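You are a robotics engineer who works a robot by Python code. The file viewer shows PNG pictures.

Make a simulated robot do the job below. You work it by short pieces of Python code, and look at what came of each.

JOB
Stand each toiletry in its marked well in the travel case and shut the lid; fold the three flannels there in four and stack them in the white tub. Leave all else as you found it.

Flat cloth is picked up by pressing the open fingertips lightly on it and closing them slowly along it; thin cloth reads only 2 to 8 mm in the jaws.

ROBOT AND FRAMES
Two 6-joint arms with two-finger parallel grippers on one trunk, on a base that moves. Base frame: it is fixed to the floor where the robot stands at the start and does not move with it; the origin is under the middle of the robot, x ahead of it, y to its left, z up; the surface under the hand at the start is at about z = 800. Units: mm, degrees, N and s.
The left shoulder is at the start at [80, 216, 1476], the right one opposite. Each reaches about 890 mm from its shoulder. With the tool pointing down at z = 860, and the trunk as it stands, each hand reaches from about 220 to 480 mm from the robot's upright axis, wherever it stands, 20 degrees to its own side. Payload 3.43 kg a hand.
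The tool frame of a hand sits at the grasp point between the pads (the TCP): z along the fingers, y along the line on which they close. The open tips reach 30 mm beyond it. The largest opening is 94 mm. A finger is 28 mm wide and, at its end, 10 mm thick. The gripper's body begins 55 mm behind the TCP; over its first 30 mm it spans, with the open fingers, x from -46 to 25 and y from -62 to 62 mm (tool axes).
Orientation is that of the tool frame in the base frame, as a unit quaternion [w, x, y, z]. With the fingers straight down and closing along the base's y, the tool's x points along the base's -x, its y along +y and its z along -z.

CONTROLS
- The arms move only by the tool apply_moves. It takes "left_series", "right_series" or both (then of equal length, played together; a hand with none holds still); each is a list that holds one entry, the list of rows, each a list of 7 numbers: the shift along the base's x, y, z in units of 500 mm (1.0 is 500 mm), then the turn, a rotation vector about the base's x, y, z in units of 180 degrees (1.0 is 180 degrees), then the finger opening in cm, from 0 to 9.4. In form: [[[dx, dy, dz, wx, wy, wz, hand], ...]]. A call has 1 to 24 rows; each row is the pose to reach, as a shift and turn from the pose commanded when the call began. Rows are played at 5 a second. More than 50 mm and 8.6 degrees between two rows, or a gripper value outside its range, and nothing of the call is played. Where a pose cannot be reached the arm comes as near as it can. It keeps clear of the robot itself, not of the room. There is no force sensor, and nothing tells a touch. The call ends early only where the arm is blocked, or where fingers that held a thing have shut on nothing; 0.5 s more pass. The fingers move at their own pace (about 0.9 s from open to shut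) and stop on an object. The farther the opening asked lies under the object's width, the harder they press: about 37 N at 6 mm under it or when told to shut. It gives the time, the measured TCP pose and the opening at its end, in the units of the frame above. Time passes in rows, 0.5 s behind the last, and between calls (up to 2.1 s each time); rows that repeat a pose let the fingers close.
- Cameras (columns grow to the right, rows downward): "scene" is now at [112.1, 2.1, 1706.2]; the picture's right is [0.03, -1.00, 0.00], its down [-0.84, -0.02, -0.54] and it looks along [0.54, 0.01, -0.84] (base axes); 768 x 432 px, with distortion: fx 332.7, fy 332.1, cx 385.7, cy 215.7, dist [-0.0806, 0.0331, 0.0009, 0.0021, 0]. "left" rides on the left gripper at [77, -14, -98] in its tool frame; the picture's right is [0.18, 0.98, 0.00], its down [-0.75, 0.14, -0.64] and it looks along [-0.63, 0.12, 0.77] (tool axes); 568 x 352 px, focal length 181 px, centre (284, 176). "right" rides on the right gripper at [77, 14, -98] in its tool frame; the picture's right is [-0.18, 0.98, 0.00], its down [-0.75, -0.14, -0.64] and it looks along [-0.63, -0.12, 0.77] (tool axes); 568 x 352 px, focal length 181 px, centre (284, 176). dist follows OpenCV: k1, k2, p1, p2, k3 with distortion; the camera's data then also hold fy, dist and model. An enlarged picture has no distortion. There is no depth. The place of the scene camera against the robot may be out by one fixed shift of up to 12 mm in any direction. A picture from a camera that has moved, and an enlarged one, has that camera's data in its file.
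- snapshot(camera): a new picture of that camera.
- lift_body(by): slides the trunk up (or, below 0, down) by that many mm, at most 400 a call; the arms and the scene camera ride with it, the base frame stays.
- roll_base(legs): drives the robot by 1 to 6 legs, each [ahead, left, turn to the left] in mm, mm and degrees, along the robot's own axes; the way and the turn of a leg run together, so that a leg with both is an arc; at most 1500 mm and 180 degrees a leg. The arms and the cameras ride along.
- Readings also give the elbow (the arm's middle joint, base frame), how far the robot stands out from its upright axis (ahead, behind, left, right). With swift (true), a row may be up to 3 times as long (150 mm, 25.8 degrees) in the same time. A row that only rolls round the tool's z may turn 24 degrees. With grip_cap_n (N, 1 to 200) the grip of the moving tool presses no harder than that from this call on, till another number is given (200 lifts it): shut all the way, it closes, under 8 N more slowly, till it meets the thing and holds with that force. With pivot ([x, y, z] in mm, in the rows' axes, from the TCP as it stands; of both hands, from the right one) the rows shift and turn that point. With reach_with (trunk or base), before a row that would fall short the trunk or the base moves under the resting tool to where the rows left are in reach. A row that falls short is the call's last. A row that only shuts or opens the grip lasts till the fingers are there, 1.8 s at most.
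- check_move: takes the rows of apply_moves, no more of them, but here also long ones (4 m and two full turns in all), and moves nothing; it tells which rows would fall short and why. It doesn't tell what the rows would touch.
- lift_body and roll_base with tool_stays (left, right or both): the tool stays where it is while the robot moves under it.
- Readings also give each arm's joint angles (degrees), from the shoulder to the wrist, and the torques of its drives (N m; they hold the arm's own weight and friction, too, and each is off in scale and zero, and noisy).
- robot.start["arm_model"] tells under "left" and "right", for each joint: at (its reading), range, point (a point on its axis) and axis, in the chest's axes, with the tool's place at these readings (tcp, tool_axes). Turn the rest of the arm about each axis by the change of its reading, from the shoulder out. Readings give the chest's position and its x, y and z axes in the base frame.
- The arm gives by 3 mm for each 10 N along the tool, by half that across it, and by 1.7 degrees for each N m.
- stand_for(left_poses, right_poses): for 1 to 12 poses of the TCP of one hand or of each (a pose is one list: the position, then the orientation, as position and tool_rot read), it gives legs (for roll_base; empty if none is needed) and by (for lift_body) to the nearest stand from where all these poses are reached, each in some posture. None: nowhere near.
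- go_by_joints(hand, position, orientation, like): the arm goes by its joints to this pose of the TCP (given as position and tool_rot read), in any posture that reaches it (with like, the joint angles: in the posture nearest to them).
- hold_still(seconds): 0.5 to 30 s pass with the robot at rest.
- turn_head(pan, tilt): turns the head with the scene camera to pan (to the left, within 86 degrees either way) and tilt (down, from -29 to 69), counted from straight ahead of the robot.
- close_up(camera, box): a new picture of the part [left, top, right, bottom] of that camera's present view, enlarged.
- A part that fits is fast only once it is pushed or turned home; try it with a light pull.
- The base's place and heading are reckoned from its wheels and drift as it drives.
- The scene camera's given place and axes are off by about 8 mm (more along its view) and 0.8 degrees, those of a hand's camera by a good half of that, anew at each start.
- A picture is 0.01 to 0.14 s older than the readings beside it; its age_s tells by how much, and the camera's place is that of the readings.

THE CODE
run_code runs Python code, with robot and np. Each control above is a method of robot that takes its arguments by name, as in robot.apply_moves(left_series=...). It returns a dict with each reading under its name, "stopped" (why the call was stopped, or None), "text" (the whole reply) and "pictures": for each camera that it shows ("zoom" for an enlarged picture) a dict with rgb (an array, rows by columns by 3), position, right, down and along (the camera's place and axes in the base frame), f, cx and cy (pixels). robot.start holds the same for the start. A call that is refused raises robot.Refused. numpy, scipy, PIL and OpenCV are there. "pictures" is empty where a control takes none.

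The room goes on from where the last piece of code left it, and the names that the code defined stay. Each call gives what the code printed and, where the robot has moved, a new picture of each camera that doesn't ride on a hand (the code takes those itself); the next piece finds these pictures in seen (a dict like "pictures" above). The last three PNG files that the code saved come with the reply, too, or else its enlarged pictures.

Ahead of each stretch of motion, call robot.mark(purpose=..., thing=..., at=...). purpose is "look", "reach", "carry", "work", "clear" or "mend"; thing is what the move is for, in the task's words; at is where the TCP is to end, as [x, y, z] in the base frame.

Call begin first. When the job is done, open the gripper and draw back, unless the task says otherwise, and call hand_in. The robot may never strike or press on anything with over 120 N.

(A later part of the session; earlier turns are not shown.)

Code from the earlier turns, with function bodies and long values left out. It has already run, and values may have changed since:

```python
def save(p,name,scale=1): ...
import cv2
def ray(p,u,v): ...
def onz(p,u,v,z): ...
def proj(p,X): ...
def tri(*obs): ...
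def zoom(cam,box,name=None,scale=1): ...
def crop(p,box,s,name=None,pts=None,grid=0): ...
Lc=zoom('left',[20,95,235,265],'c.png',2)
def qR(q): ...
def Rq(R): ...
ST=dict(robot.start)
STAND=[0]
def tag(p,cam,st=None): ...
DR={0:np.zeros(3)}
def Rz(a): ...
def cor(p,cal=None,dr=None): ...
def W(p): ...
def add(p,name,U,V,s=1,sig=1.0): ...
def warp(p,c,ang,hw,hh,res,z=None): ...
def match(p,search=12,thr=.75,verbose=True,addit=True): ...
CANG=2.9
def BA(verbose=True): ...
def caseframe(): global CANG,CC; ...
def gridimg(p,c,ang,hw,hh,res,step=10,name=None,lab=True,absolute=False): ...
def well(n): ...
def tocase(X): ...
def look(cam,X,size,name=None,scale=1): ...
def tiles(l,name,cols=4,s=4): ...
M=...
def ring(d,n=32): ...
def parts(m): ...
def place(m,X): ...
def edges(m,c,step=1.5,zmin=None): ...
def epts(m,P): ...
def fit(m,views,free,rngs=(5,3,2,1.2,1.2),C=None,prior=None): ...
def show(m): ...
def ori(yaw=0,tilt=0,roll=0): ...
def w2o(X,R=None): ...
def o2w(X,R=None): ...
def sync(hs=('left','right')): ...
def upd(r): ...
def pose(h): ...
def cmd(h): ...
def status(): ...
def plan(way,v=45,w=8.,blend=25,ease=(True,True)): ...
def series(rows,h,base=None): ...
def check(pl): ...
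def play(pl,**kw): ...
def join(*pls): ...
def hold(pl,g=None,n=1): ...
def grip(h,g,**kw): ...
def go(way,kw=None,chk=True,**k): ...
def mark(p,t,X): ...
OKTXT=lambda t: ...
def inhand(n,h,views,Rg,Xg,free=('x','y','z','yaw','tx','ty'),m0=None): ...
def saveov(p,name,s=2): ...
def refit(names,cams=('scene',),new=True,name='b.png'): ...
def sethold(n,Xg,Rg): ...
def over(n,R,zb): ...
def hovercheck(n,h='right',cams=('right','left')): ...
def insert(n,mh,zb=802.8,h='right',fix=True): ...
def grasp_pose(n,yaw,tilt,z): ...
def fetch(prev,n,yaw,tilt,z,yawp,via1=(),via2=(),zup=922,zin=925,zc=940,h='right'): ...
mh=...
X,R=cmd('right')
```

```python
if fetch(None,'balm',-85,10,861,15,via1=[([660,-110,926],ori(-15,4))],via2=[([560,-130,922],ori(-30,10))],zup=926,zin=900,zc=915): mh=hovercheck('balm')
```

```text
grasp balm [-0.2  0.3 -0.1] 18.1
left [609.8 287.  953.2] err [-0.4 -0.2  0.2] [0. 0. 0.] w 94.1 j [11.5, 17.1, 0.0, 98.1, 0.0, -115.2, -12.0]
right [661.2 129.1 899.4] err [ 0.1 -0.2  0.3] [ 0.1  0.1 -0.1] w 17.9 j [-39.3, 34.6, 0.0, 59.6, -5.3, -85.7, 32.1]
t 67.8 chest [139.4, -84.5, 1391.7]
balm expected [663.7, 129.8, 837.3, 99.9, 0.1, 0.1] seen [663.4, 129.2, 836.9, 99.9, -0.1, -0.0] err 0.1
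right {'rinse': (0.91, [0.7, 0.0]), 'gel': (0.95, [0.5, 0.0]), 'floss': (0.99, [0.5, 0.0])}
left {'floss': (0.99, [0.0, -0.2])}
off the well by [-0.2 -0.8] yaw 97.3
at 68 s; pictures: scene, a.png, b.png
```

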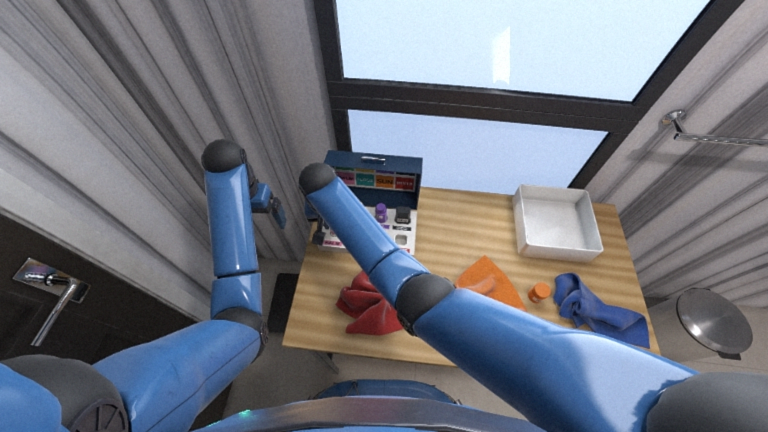

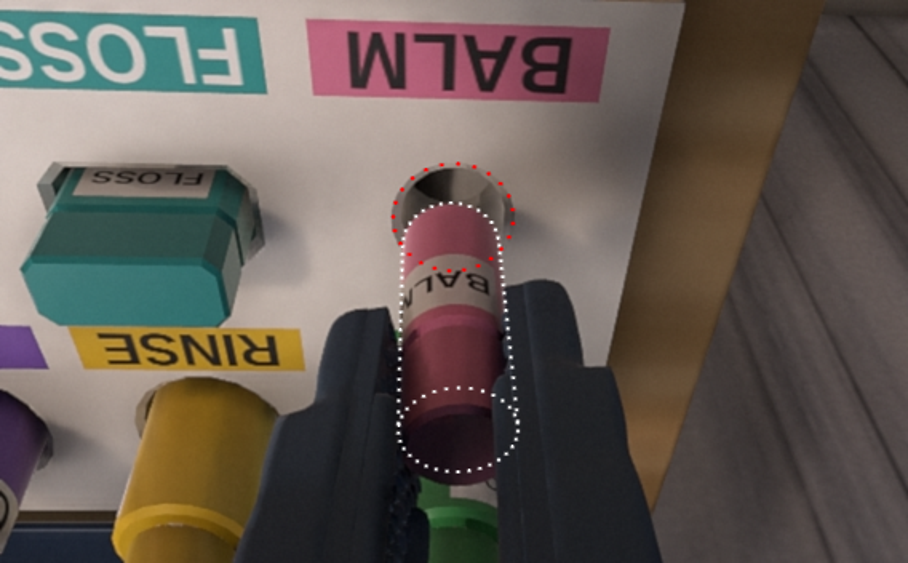

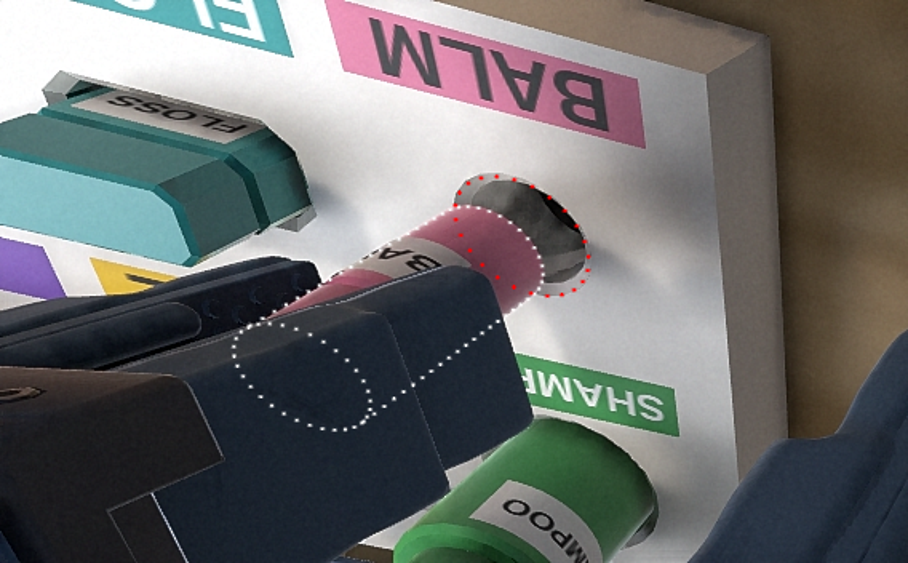

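```python
if insert('balm',mh,804,fix=.9):
    if fetch('balm','sun',-20,0,859,42,via1=[([620,20,910],None)],zup=908,zin=895,zc=912): mh=hovercheck('sun')
```

```text
insert balm True [0.1 0.6 0.1] 17.9
grasp sun [-0.1 -0.2 -0.3] 37.4
left [609.9 287.1 953.1] err [-0.3 -0.1  0.1] [0. 0. 0.] w 94.1 j [11.5, 17.1, 0.0, 98.1, 0.0, -115.2, -12.0]
right [669.   10.1 897.6] err [-0.1  0.   0.5] [ 0.  -0.1  0.1] w 37.4 j [-27.5, 26.6, 0.0, 73.3, -0.1, -99.8, -6.8]
t 78.7 chest [139.5, -84.4, 1391.7]
sun expected [669.1, 10.1, 837.5, 62.1, 0.0, -0.1] seen [668.1, 7.8, 838.0, 62.1, -1.2, -0.1] err 0.09
right {'deo': (0.98, [-0.3, 0.2]), 'floss': (0.93, [0.0, 0.0])}
left {'shampoo': (0.92, [0.0, -0.2]), 'rinse': (0.94, [0.0, -0.2]), 'balm': (0.86, [-0.2, -0.3]), 'floss': (0.89, [0.0, -0.2])}
off the well by [-1.1 -2.2] yaw 59.5
at 79 s; pictures: scene, a.png, b.png
```

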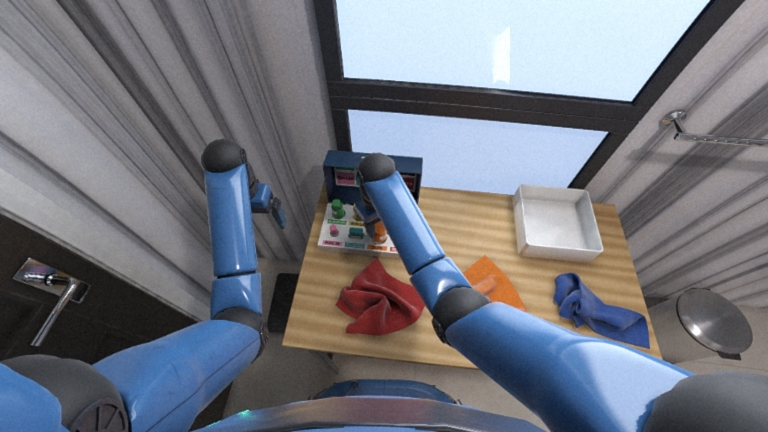

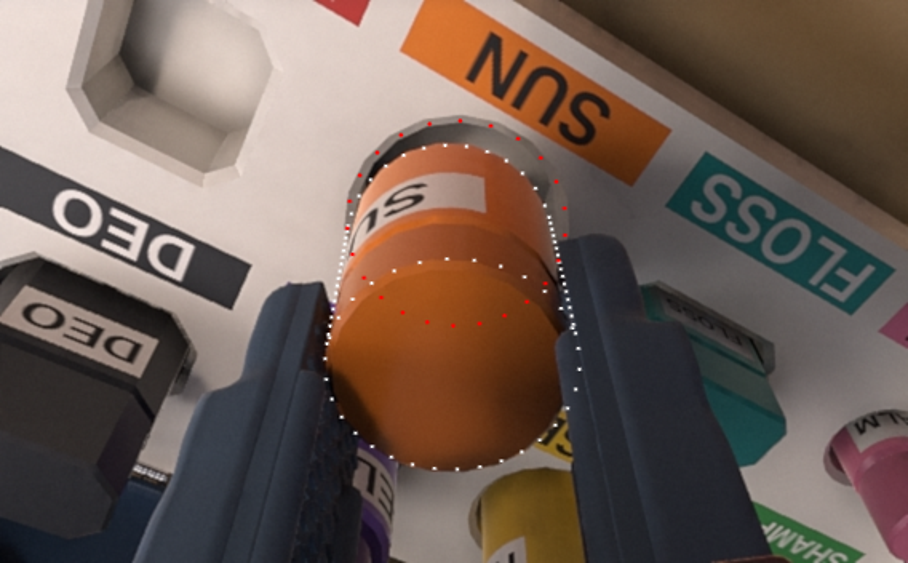

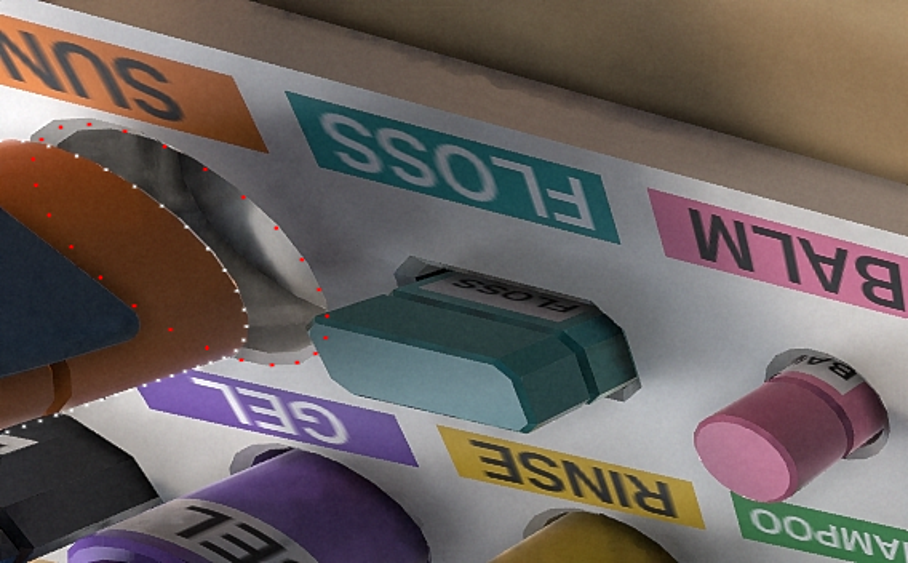

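```python
M['sun'].update(a=38.,h=44.)
mh=hovercheck('sun')
if np.linalg.norm(np.array([mh['x'],mh['y']])-well('sun')[:2])<4 and insert('sun',mh,804):
    if fetch('sun','mints',M['mints']['yaw'],0,860,CANG,via1=[([610,-110,905],ori(15))],zup=905,zin=898,zc=915,via2=[([600,-150,915],ori(-8))]): mh=hovercheck('mints')
```

```text
sun expected [669.1, 10.1, 837.5, 62.1, 0.0, -0.1] seen [667.7, 10.1, 837.6, 62.1, 3.1, 2.0] err 0.13
right {'deo': (0.98, [-0.3, 0.2]), 'floss': (0.93, [0.0, 0.0])}
left {'shampoo': (0.92, [0.0, -0.2]), 'rinse': (0.94, [0.0, -0.2]), 'balm': (0.86, [-0.2, -0.3]), 'floss': (0.9, [0.0, -0.2])}
off the well by [-1.5  0. ] yaw 59.5
insert sun True [0.  0.7 0.1] 37.4
grasp mints [ 0.1  0.5 -0.3] 27.4
left [609.8 287.2 953.1] err [-0.4  0.   0.1] [0. 0. 0.] w 94.1 j [11.5, 17.1, 0.0, 98.1, 0.0, -115.2, -12.0]
right [671.3 -50.3 898.3] err [-0.6 -0.4  0.2] [ 0.2 -0.1  0.1] w 27.4 j [-21.4, 21.4, 0.0, 81.7, 0.1, -102.9, 26.6]
t 89.9 chest [139.4, -84.3, 1391.7]
mints expected [671.4, -50.1, 837.2, 2.7, 0.2, -0.1] seen [671.3, -50.2, 836.7, 2.2, 0.4, -0.5] err 0.0
right {'rinse': (0.93, [0.3, -0.2]), 'sun': (0.94, [0.0, -0.5])}
left {'shampoo': (0.95, [0.0, -0.2]), 'rinse': (0.92, [0.0, -0.2]), 'balm': (0.99, [0.0, 0.0])}
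off the well by [-0.6 -0.3] yaw -0.4
at 90 s; pictures: scene, a.png, b.png
```

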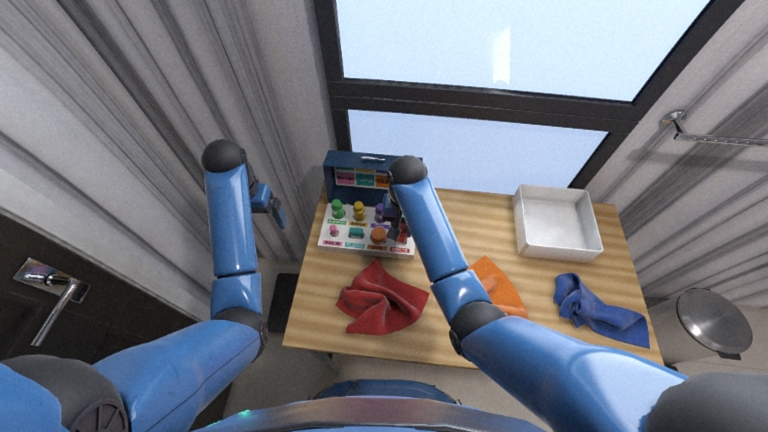

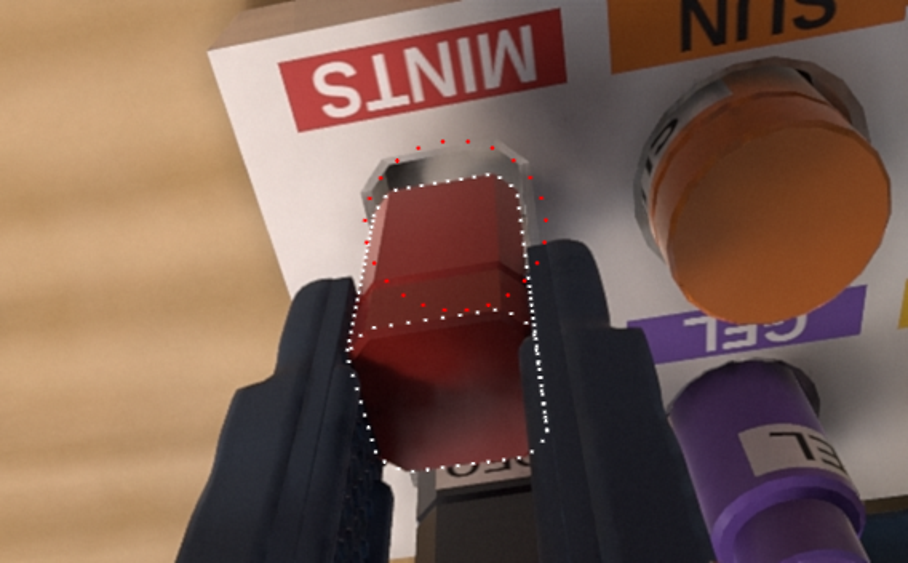

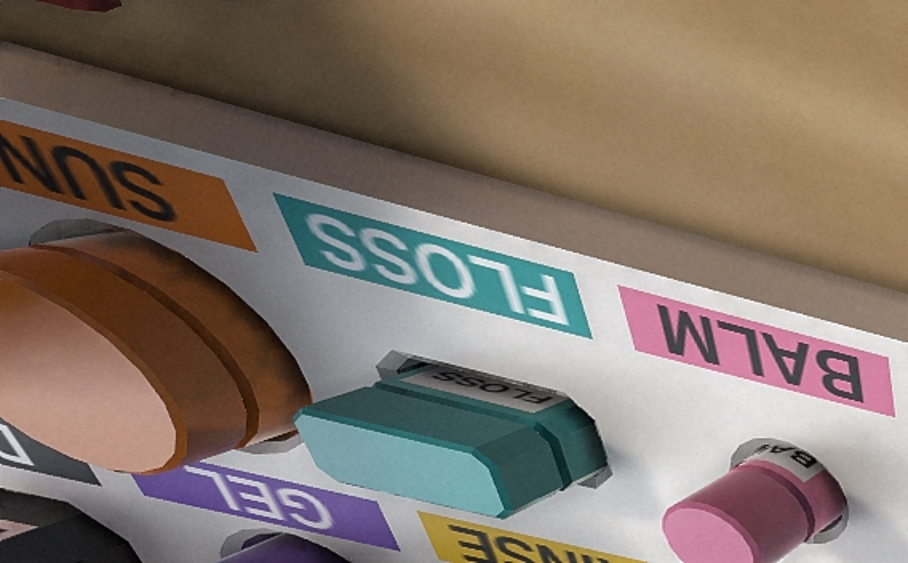

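```python
if insert('mints',mh,804,fix=.7):
    X,R=cmd('right');E=np.array([610,-215,925.]);mark('clear','mints',E);grip('right',39)
    go({'right':[(np.r_[X[:2],912],None,None,30),(E,ori(0,5),50)]},blend=20);status()
p1=look('scene',CC+[10,0,30],330,'a.png',1.5)
Tb=look('scene',[812,47,968],180,'b.png',1.5)
Tl=look('left',[812,47,968],150,'c.png',2)
```

```text
insert mints True [-0.1 -0.  -0.1] 27.4
left [610.  287.5 953. ] err [-0.2  0.3  0. ] [0. 0. 0.] w 94.1 j [11.5, 17.2, 0.0, 98.1, 0.0, -115.2, -12.0]
right [ 609.5 -215.2  925.4] err [-0.5 -0.2  0.4] [0.1 0.2 0.1] w 50.2 j [-3.9, 1.6, 0.0, 113.1, -0.9, -110.0, 11.3]
t 93.9 chest [139.6, -83.9, 1391.7]
at 94 s; pictures: scene, a.png, b.png, c.png
```

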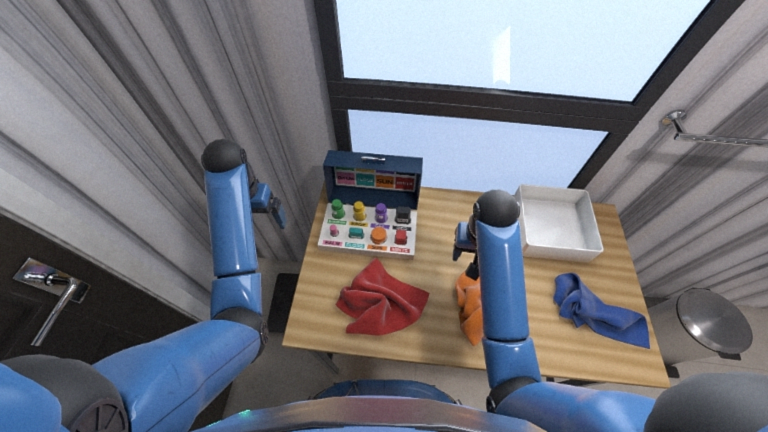

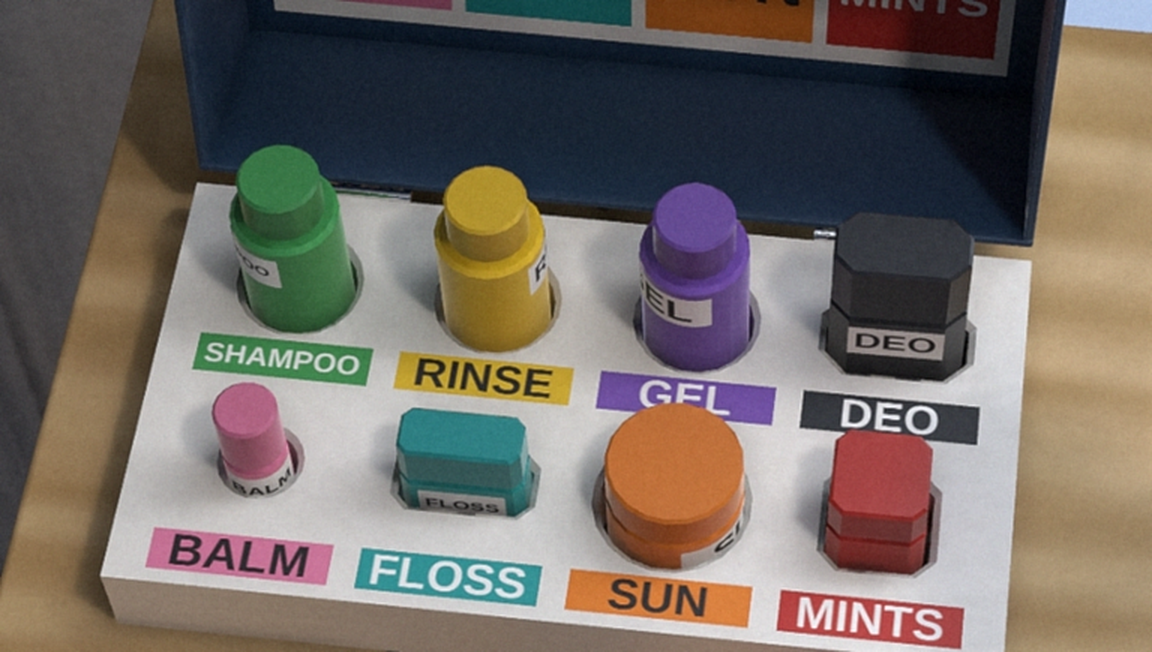

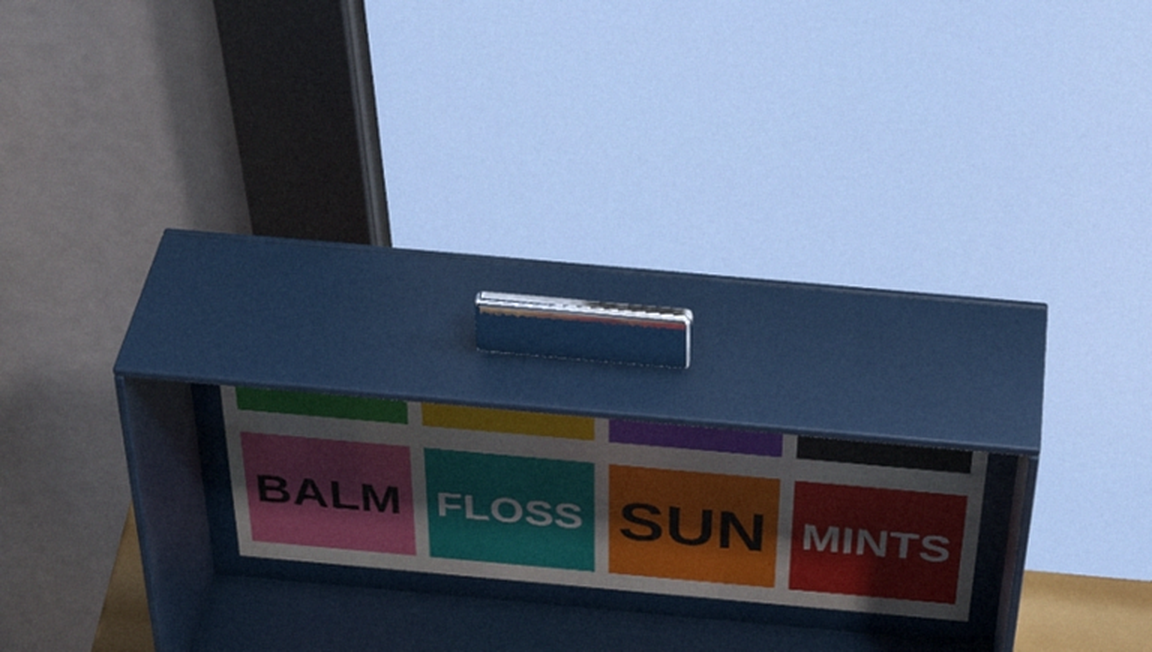

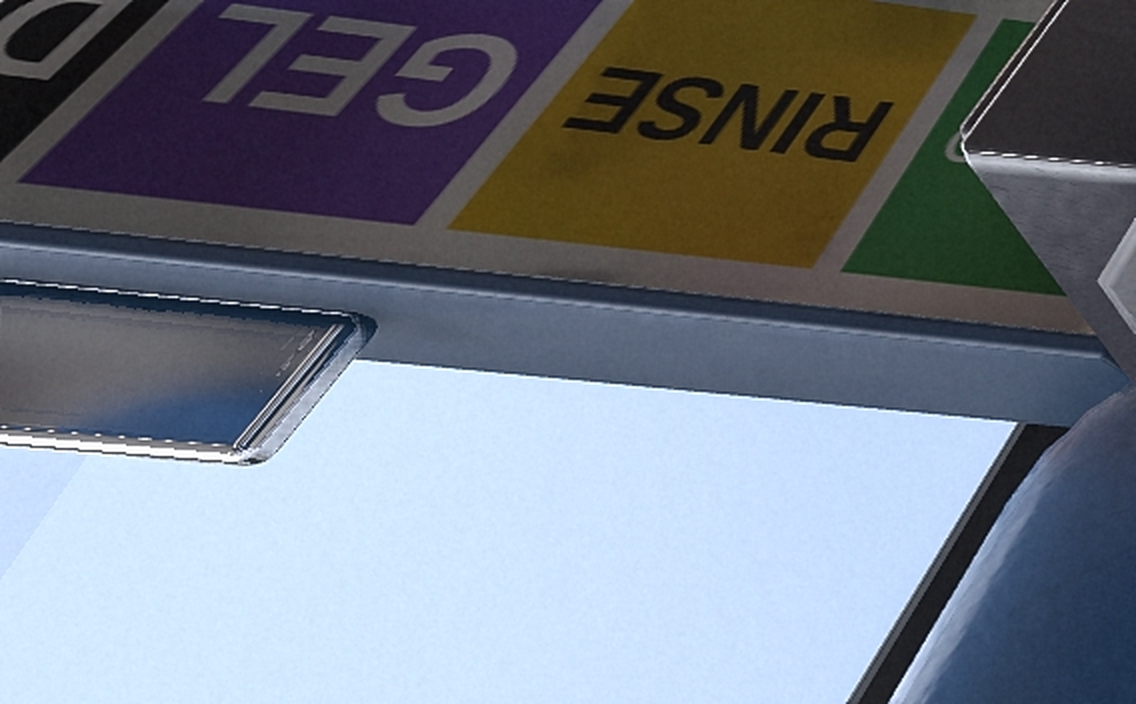

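```python
def T2(*o):
    X,e=tri(*[(W(p),u/s,v/s) for p,u,v,s in o]);return X,e
for nm,o in dict(topleft=[(Tb,478,296,1.5),(Tl,248,460,2)],botleft=[(Tb,476,350,1.5),(Tl,362,316,2)],rimleft=[(Tb,115,373,1.5),(Tl,1103,352,2)],rimright=[(Tb,1041,452,1.5),(Lc,139,589,2)],topright=[(Tb,691,314,1.5),(Lc,400,668,2)],outright=[(Tb,1047,304,1.5),(Lc,262,643,2)]).items():
    X,e=T2(*o);c=tocase(X);d=c-[70.9,0,0];a=np.radians(100.5)
    print(nm,X.round(1),e,c.round(1),'lid',round(d[0]*-np.cos(a)+d[2]*np.sin(a),1),round(d[0]*np.sin(a)+d[2]*np.cos(a),1))
# heights of the seated things
for n in M:
    m=dict(M[n],x=well(n)[0],y=well(n)[1],z=804.,yaw=CANG);m['z']=804.
    mm=fit(m,[p1],['x','y','z'],(2,1.2),prior=dict(x=1,y=1,z=.1));print(n,round(mm['z'],1),round(mm['z']+mm['h'],1))
```

```text
topleft [812.9  75.8 977.1] [0.5, 0.5] [120.9  29.2 149.1] lid 155.7 22.0
botleft [807.8  76.4 960.8] [0.3, 0.3] [115.8  29.9 132.7] lid 138.7 20.0
rimleft [782.5 172.9 962.7] [0.0, 0.0] [ 95.  127.5 134.6] lid 136.7 -0.9
rimright [795.3 -82.4 962.4] [0.1, 0.1] [  96.1 -128.2  134.3] lid 136.6 0.3
topright [816.1  17.1 976.7] [0.5, 0.5] [121.4 -29.7 148.6] lid 155.3 22.6
outright [859.3 -79.1 951.5] [0.3, 0.3] [ 160.2 -127.7  123.4] lid 137.6 65.3
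shampoo 808.2 888.9
rinse 804.1 882.8
gel 806.6 885.9
deo 803.3 880.2
balm 804.5 856.7
floss 808.5 860.6
sun 830.6 874.6
mints 804.7 856.1
at 94 s; pictures: none, as the robot has not moved
```

```python
o,d=ray(W(p1),675/1.5,461/1.5);w=well('sun');t=((w-o)[:2]@d[:2])/(d[:2]@d[:2]);print('jar top',(o+t*d).round(1))
def lidpose(th,tau,r=150.5,n=22,back=0):
    a=np.radians(th);c=np.array([70.9-r*np.cos(a)+n*np.sin(a),0,r*np.sin(a)+n*np.cos(a)])
    R=ori(CANG,tau);return CC+Rz(CANG)@c-R.apply([-6,0,23.5+back]),R
tau=lambda th:np.interp(th,[0,100.5],[50,2])
Xg,Rg=lidpose(100.5,2);Xh=lidpose(100.5,2,back=24)[0];print(Xg,Xh)
arc=[lidpose(th,tau(th))+(0,) for th in np.linspace(100.5,0,16)]
pl=plan({'left':[([700,200,1010],ori(5,14),82),(Xh+[-20,15,6],ori(CANG,4)),(Xh,Rg,None,25)]})
t=check(join(pl,{'left':arc}));print(t)
if OKTXT(t):
    mark('reach','lid',Xg);play(pl);status()
    Tl2=look('left',[812,47,968],140)
    ov=Tl2['rgb'].copy()
    a=np.radians(100.5)
    for r_,n_,y_ in [(r_,n_,y_) for r_ in(137.5,156.5) for n_ in(20,24) for y_ in(-30,30)]:
        u,v=proj(W(Tl2),CC+Rz(CANG)@np.array([70.9-r_*np.cos(a)+n_*np.sin(a),y_,r_*np.sin(a)+n_*np.cos(a)]))[0];cv2.circle(ov,(int(u),int(v)),1,(255,0,0),-1)
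    Tl2['ov']=ov;saveov(Tl2,'a.png')
```

```text
jar top [669.4   8.9 851.6]
[806.46843036  46.36269497 995.3452202 ] [ 805.63172061   46.32435017 1019.33060005]
every row is in reach
left [ 805.3   46.4 1019.6] err [-0.3  0.   0.3] [-0.  -0.1  0.1] w 81.9 j [-16.6, 49.2, 0.0, 54.9, -0.4, -102.1, 11.5]
right [ 609.5 -214.7  925.4] err [-0.5  0.3  0.4] [-0.   0.2  0.1] w 50.2 j [-4.1, 1.7, 0.0, 113.0, -1.0, -110.0, 11.4]
t 96.3 chest [139.3, -83.8, 1391.7]
at 96 s; pictures: scene, a.png
```

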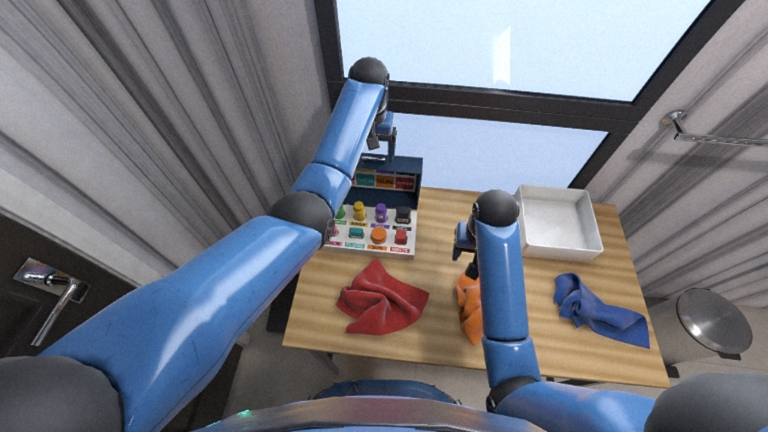

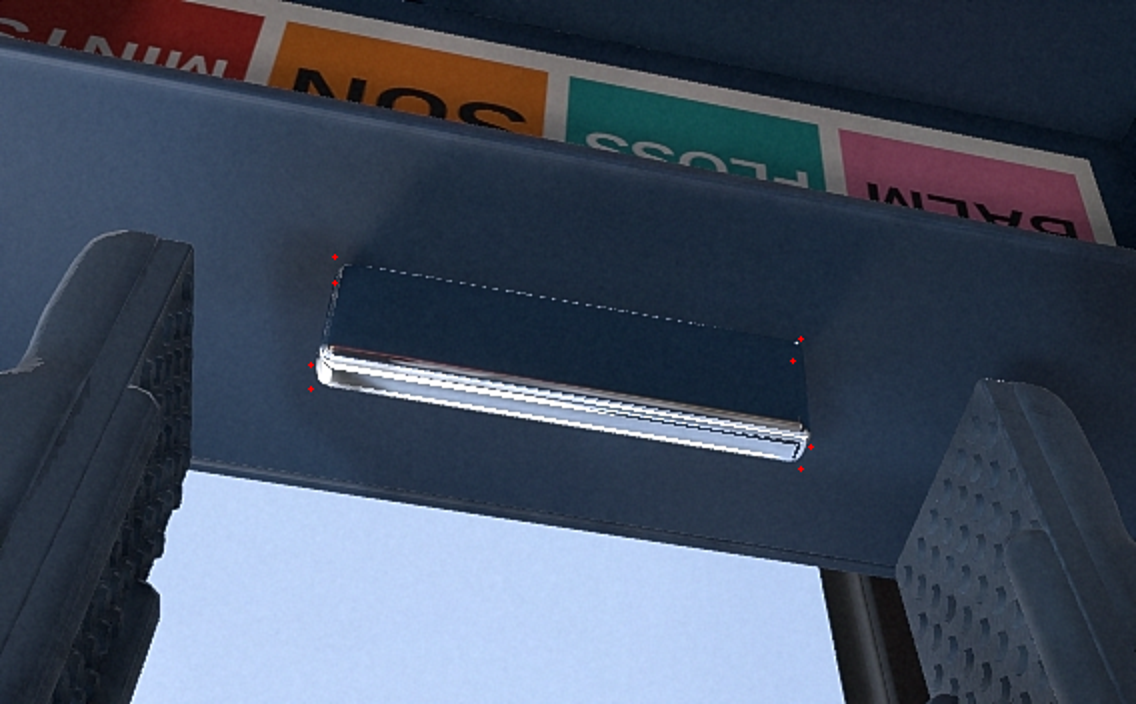

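```python
pl=plan({'left':[(Xg,Rg,None,14)]},ease=(False,True))
play(hold(pl,0),grip_cap_n=16);status()
if abs(ST['left_width']-60)<4:
    mark('work','lid',lidpose(0,50)[0])
    ths=100.5-(100.5-12)*(np.cumsum([.5]+[1]*13+[.7])/14.2)
    play({'left':[lidpose(th,tau(th))+(0,) for th in ths]});status()
    a_=look('right',CC+[-40,0,30],330,'a.png',2);b_=look('left',pose('left')[0],160,'b.png',2)
```

```text
left [806.   46.5 995.2] err [-0.4  0.1 -0.1] [-0.  -0.1  0.1] w 59.8 j [-16.6, 48.8, 0.0, 51.3, -0.5, -98.1, 11.5]
right [ 609.5 -214.8  925.4] err [-0.5  0.2  0.4] [-0.   0.2  0.1] w 50.2 j [-4.1, 1.7, 0.0, 113.0, -1.0, -110.0, 11.4]
t 98.8 chest [139.3, -83.9, 1391.7]
left [600.3  37.1 893.6] err [-0.8  0.1  0.1] [ 0.1 -0.4 -0. ] w 59.8 j [-30.2, -10.8, 0.0, 109.3, -20.6, -58.4, 29.5]
right [ 609.7 -214.6  925.4] err [-0.3  0.4  0.4] [-0.   0.2  0.1] w 50.2 j [-4.1, 1.7, 0.0, 113.0, -1.0, -110.0, 11.4]
t 102.3 chest [139.5, -83.7, 1391.7]
at 102 s; pictures: scene, a.png, b.png
```

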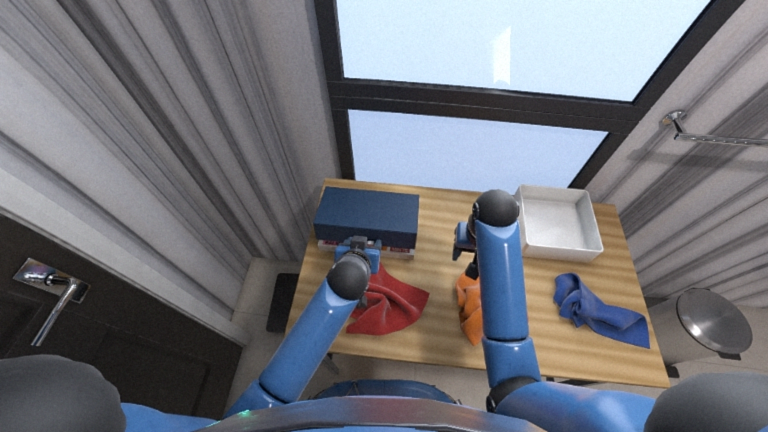

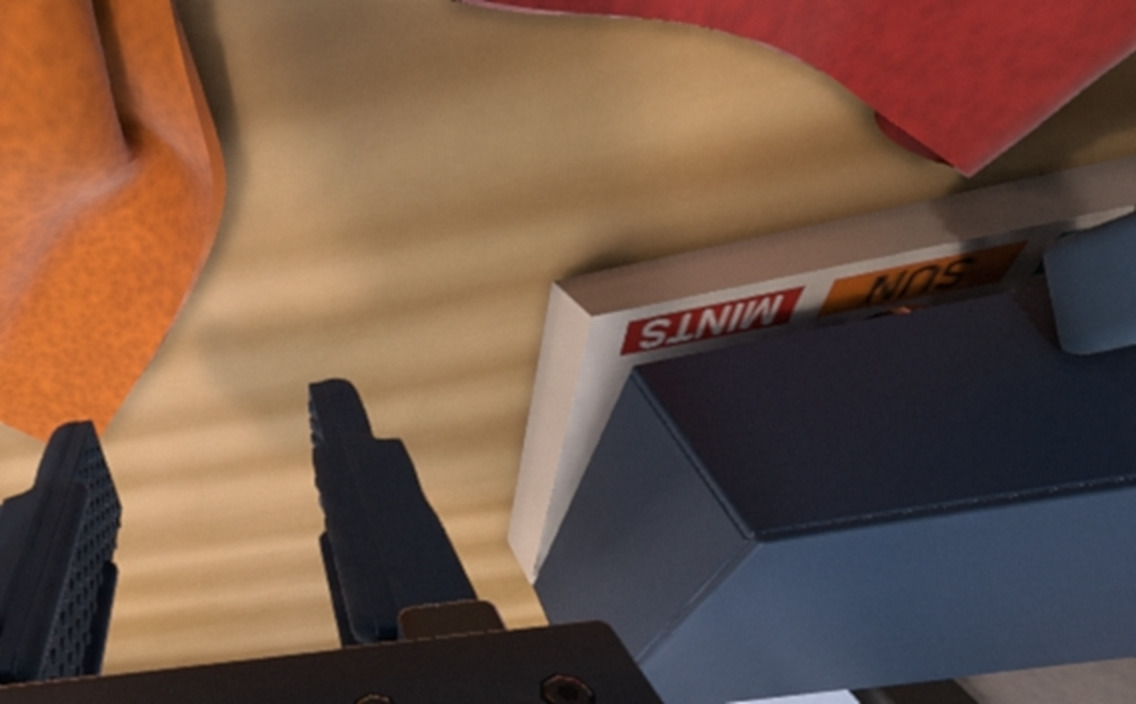

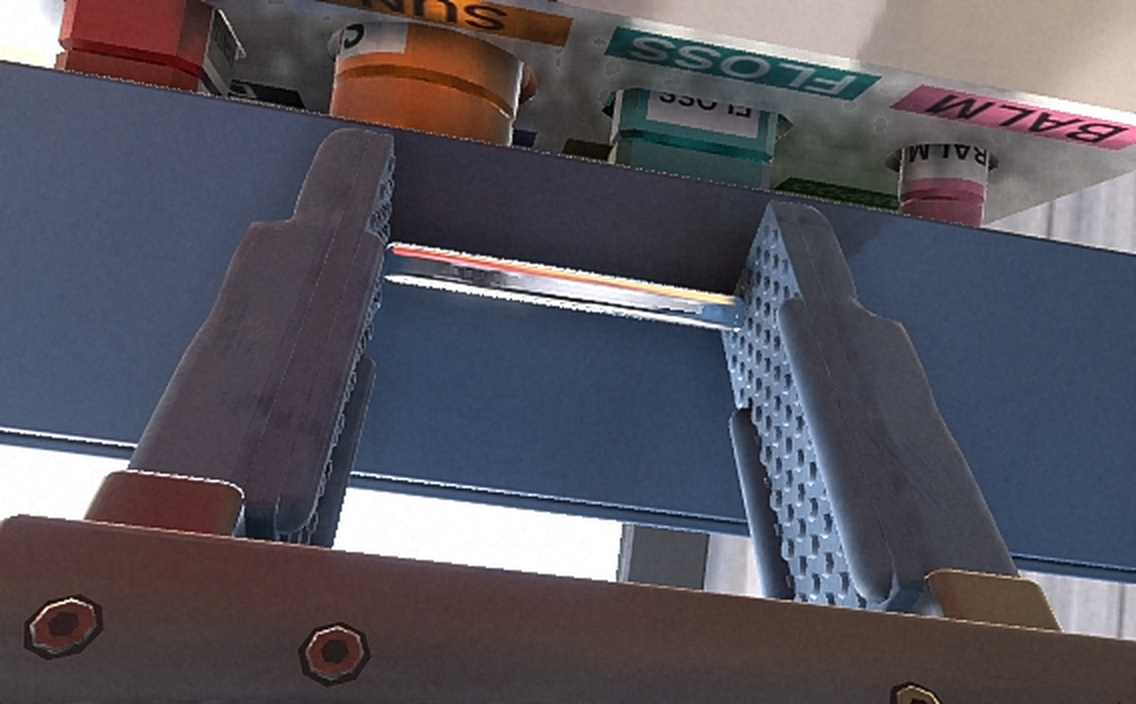

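```python
play({'left':[lidpose(th,tau(th))+(0,) for th in (8,4,1,-1)]});status()
a_=look('right',CC+[-40,-60,10],200,'a.png',2);b_=look('left',pose('left')[0],160,'b.png',2)
print(ST['left_joint torques'])
```

```text
left [592.1  36.7 864. ] err [0.4 0.1 6. ] [ 0.2 -1.1  0.1] w 59.8 j [-32.4, -13.6, 0.0, 103.3, -29.8, -46.1, 39.5]
right [ 608.8 -214.4  925.8] err [-1.2  0.6  0.8] [-0.   0.2  0.1] w 50.2 j [-4.1, 1.7, 0.0, 113.0, -1.0, -110.0, 11.4]
t 103.4 chest [138.1, -83.6, 1391.9]
[-2.21, -0.29, -0.13, 1.83, 1.28, -0.86, -0.15]
at 103 s; pictures: scene, a.png, b.png
```

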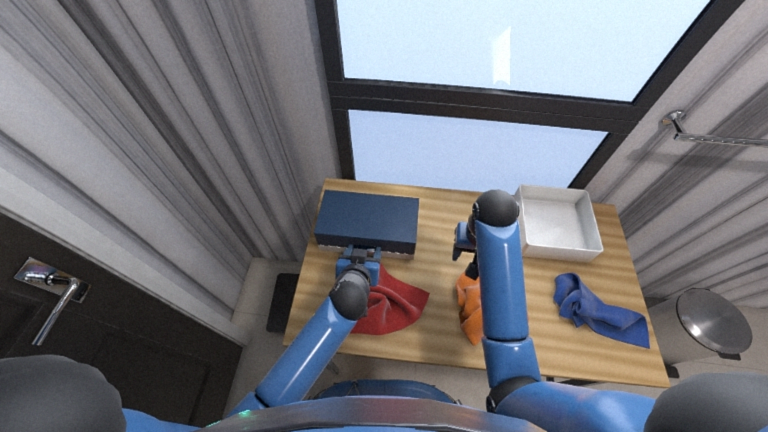

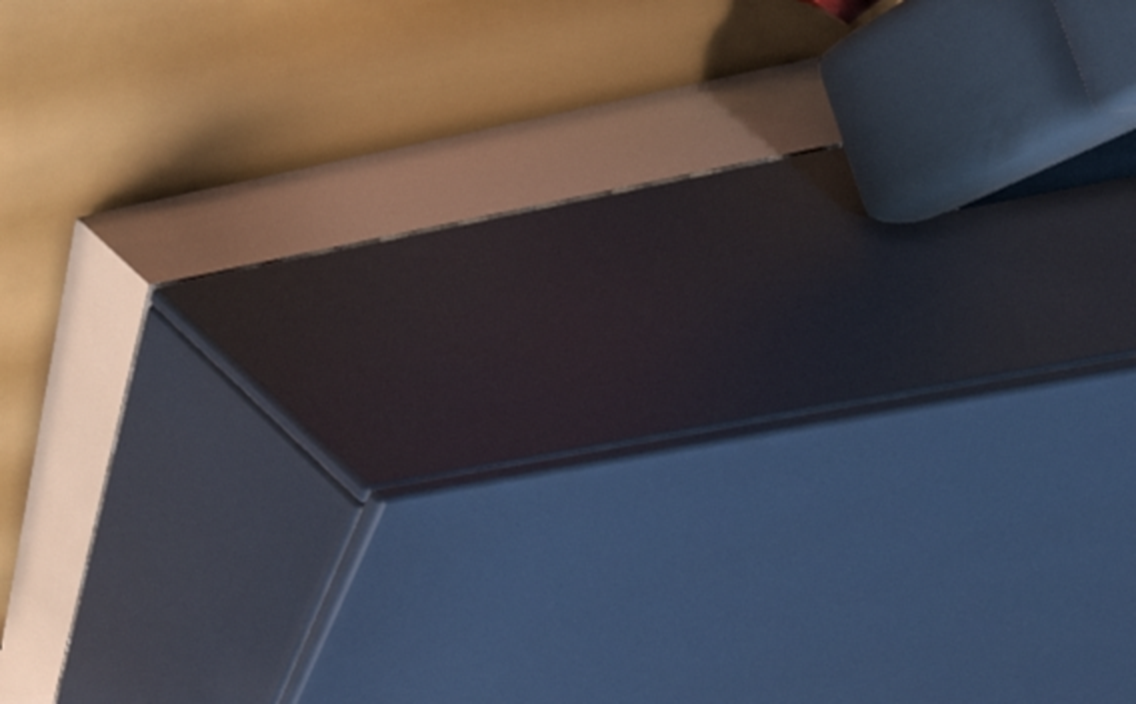

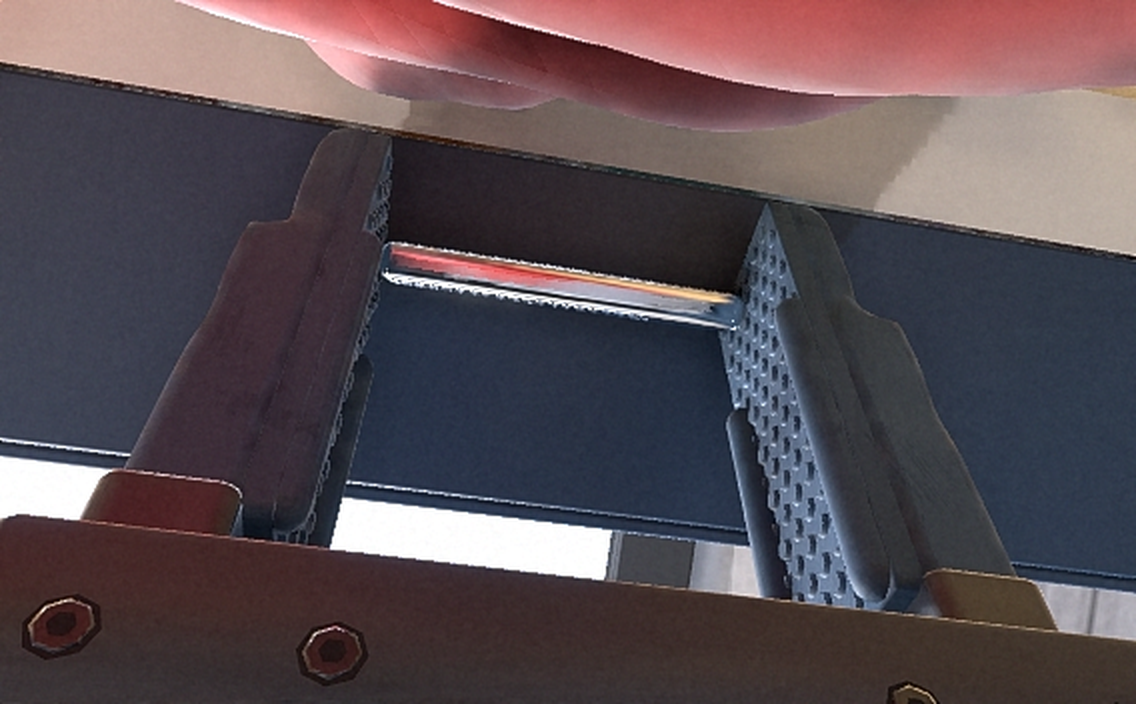

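```python
E=np.array([565,110,925.]);mark('clear','lid',E)
X0,R0_=lidpose(1,50)
play({'left':[(X0,R0_,80)]*2})
go({'left':[(lidpose(1,50,back=28)[0],None),(E,ori(7.8,8),50)]},blend=15);status()
mark('reach','orange flannel',[600,-260,900])
b=ST['robot x, y, heading'];d=Rz(-(b[2]+2.6)/2)@np.array([125-b[0],-240-b[1],0])
r=robot.roll_base(legs=[[round(d[0],1),round(d[1],1),round(2.6-b[2],1)]]);upd(r);print(r['text'][-330:])
STAND[0]=2;DR[2]=DR[1].copy();sync();status()
F=look('scene',[600,-250,800],1000,'a.png',1.8)
```

```text
left [564.5 110.2 925.4] err [-0.5  0.2  0.4] [-0.   0.3  0.1] w 51.8 j [-13.3, 1.2, 0.0, 113.3, -1.9, -107.0, 12.7]
right [ 609.6 -214.8  925.4] err [-0.4  0.2  0.4] [-0.   0.2  0.1] w 50.2 j [-4.1, 1.7, 0.0, 113.0, -1.0, -110.0, 11.4]
t 106.3 chest [139.4, -83.9, 1391.7]
 -0.03]
right_elbow: [261.0, -447.0, 1031.0]
trunk travel left (down, up): [-723.0, 117.0]
robot x, y, heading: [123.9, -242.0, 2.6]
stands out: [490.0, 400.0, 370.0, 350.0]
chest position: [124.5, -241.5, 1391.7]
chest axes: [[0.999, 0.0448, -0.0001], [-0.0448, 0.999, 0.0008], [0.0001, -0.0008, 1.0]]
head pan, tilt: [1.5, 57.3]
left [565.5 -86.7 925.8] err [0. 0. 0.] [0. 0. 0.] w 49.0 j [-13.5, 1.0, 0.0, 113.6, -2.1, -106.6, 12.7]
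right [ 580.7 -414.5  925.2] err [0. 0. 0.] [0. 0. 0.] w 50.2 j [-4.0, 1.7, 0.0, 113.0, -1.0, -110.0, 11.4]
t 108.5 chest [124.5, -241.5, 1391.7]
at 108 s; pictures: scene, a.png
```

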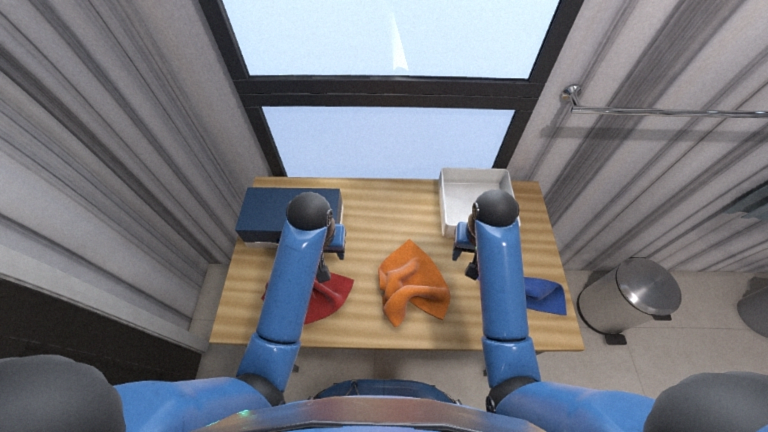

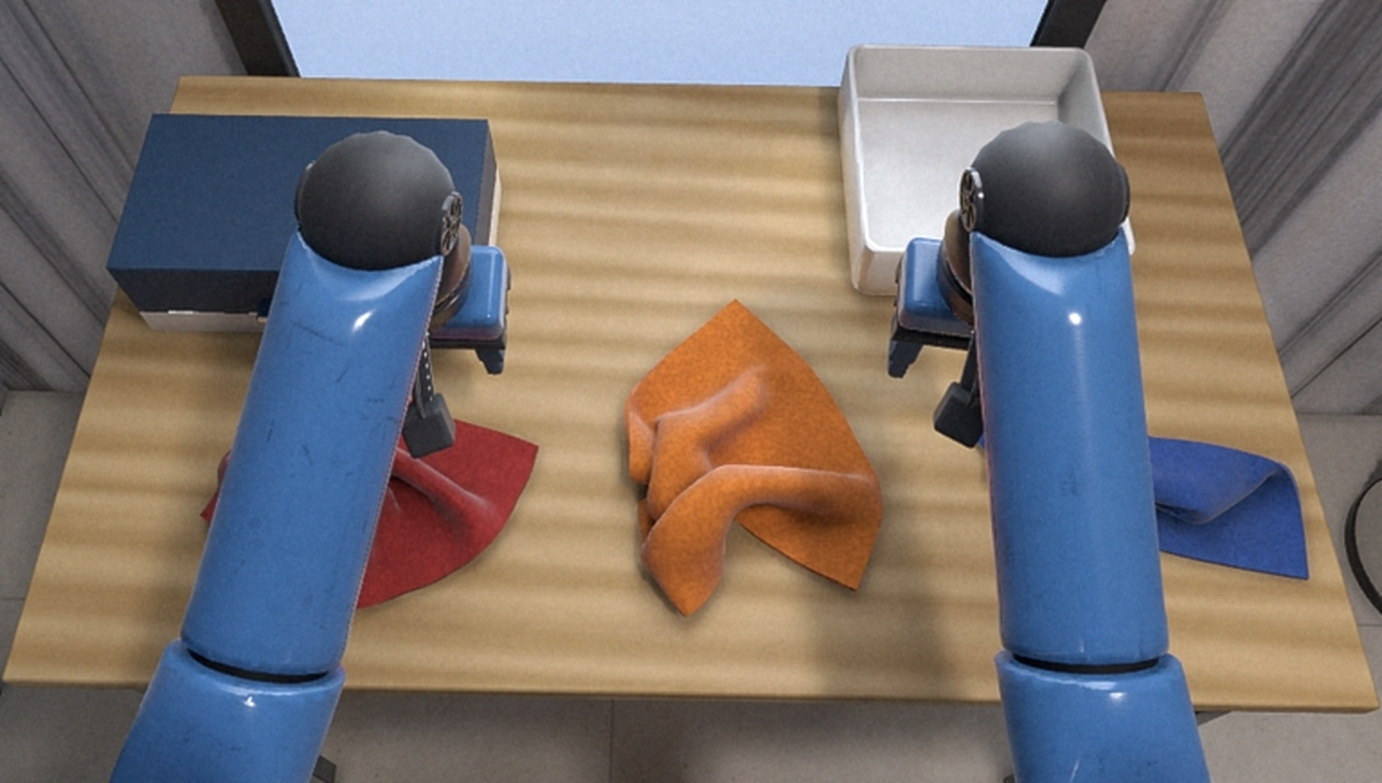

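```python
Fo=look('scene',[550,-300,805],480,'a.png',1.7)
Fl=look('left',[540,-280,805],400,'b.png',2)
Fr=look('right',[540,-300,805],400,'c.png',2)
```

```text
at 108 s; pictures: a.png, b.png, c.png
```

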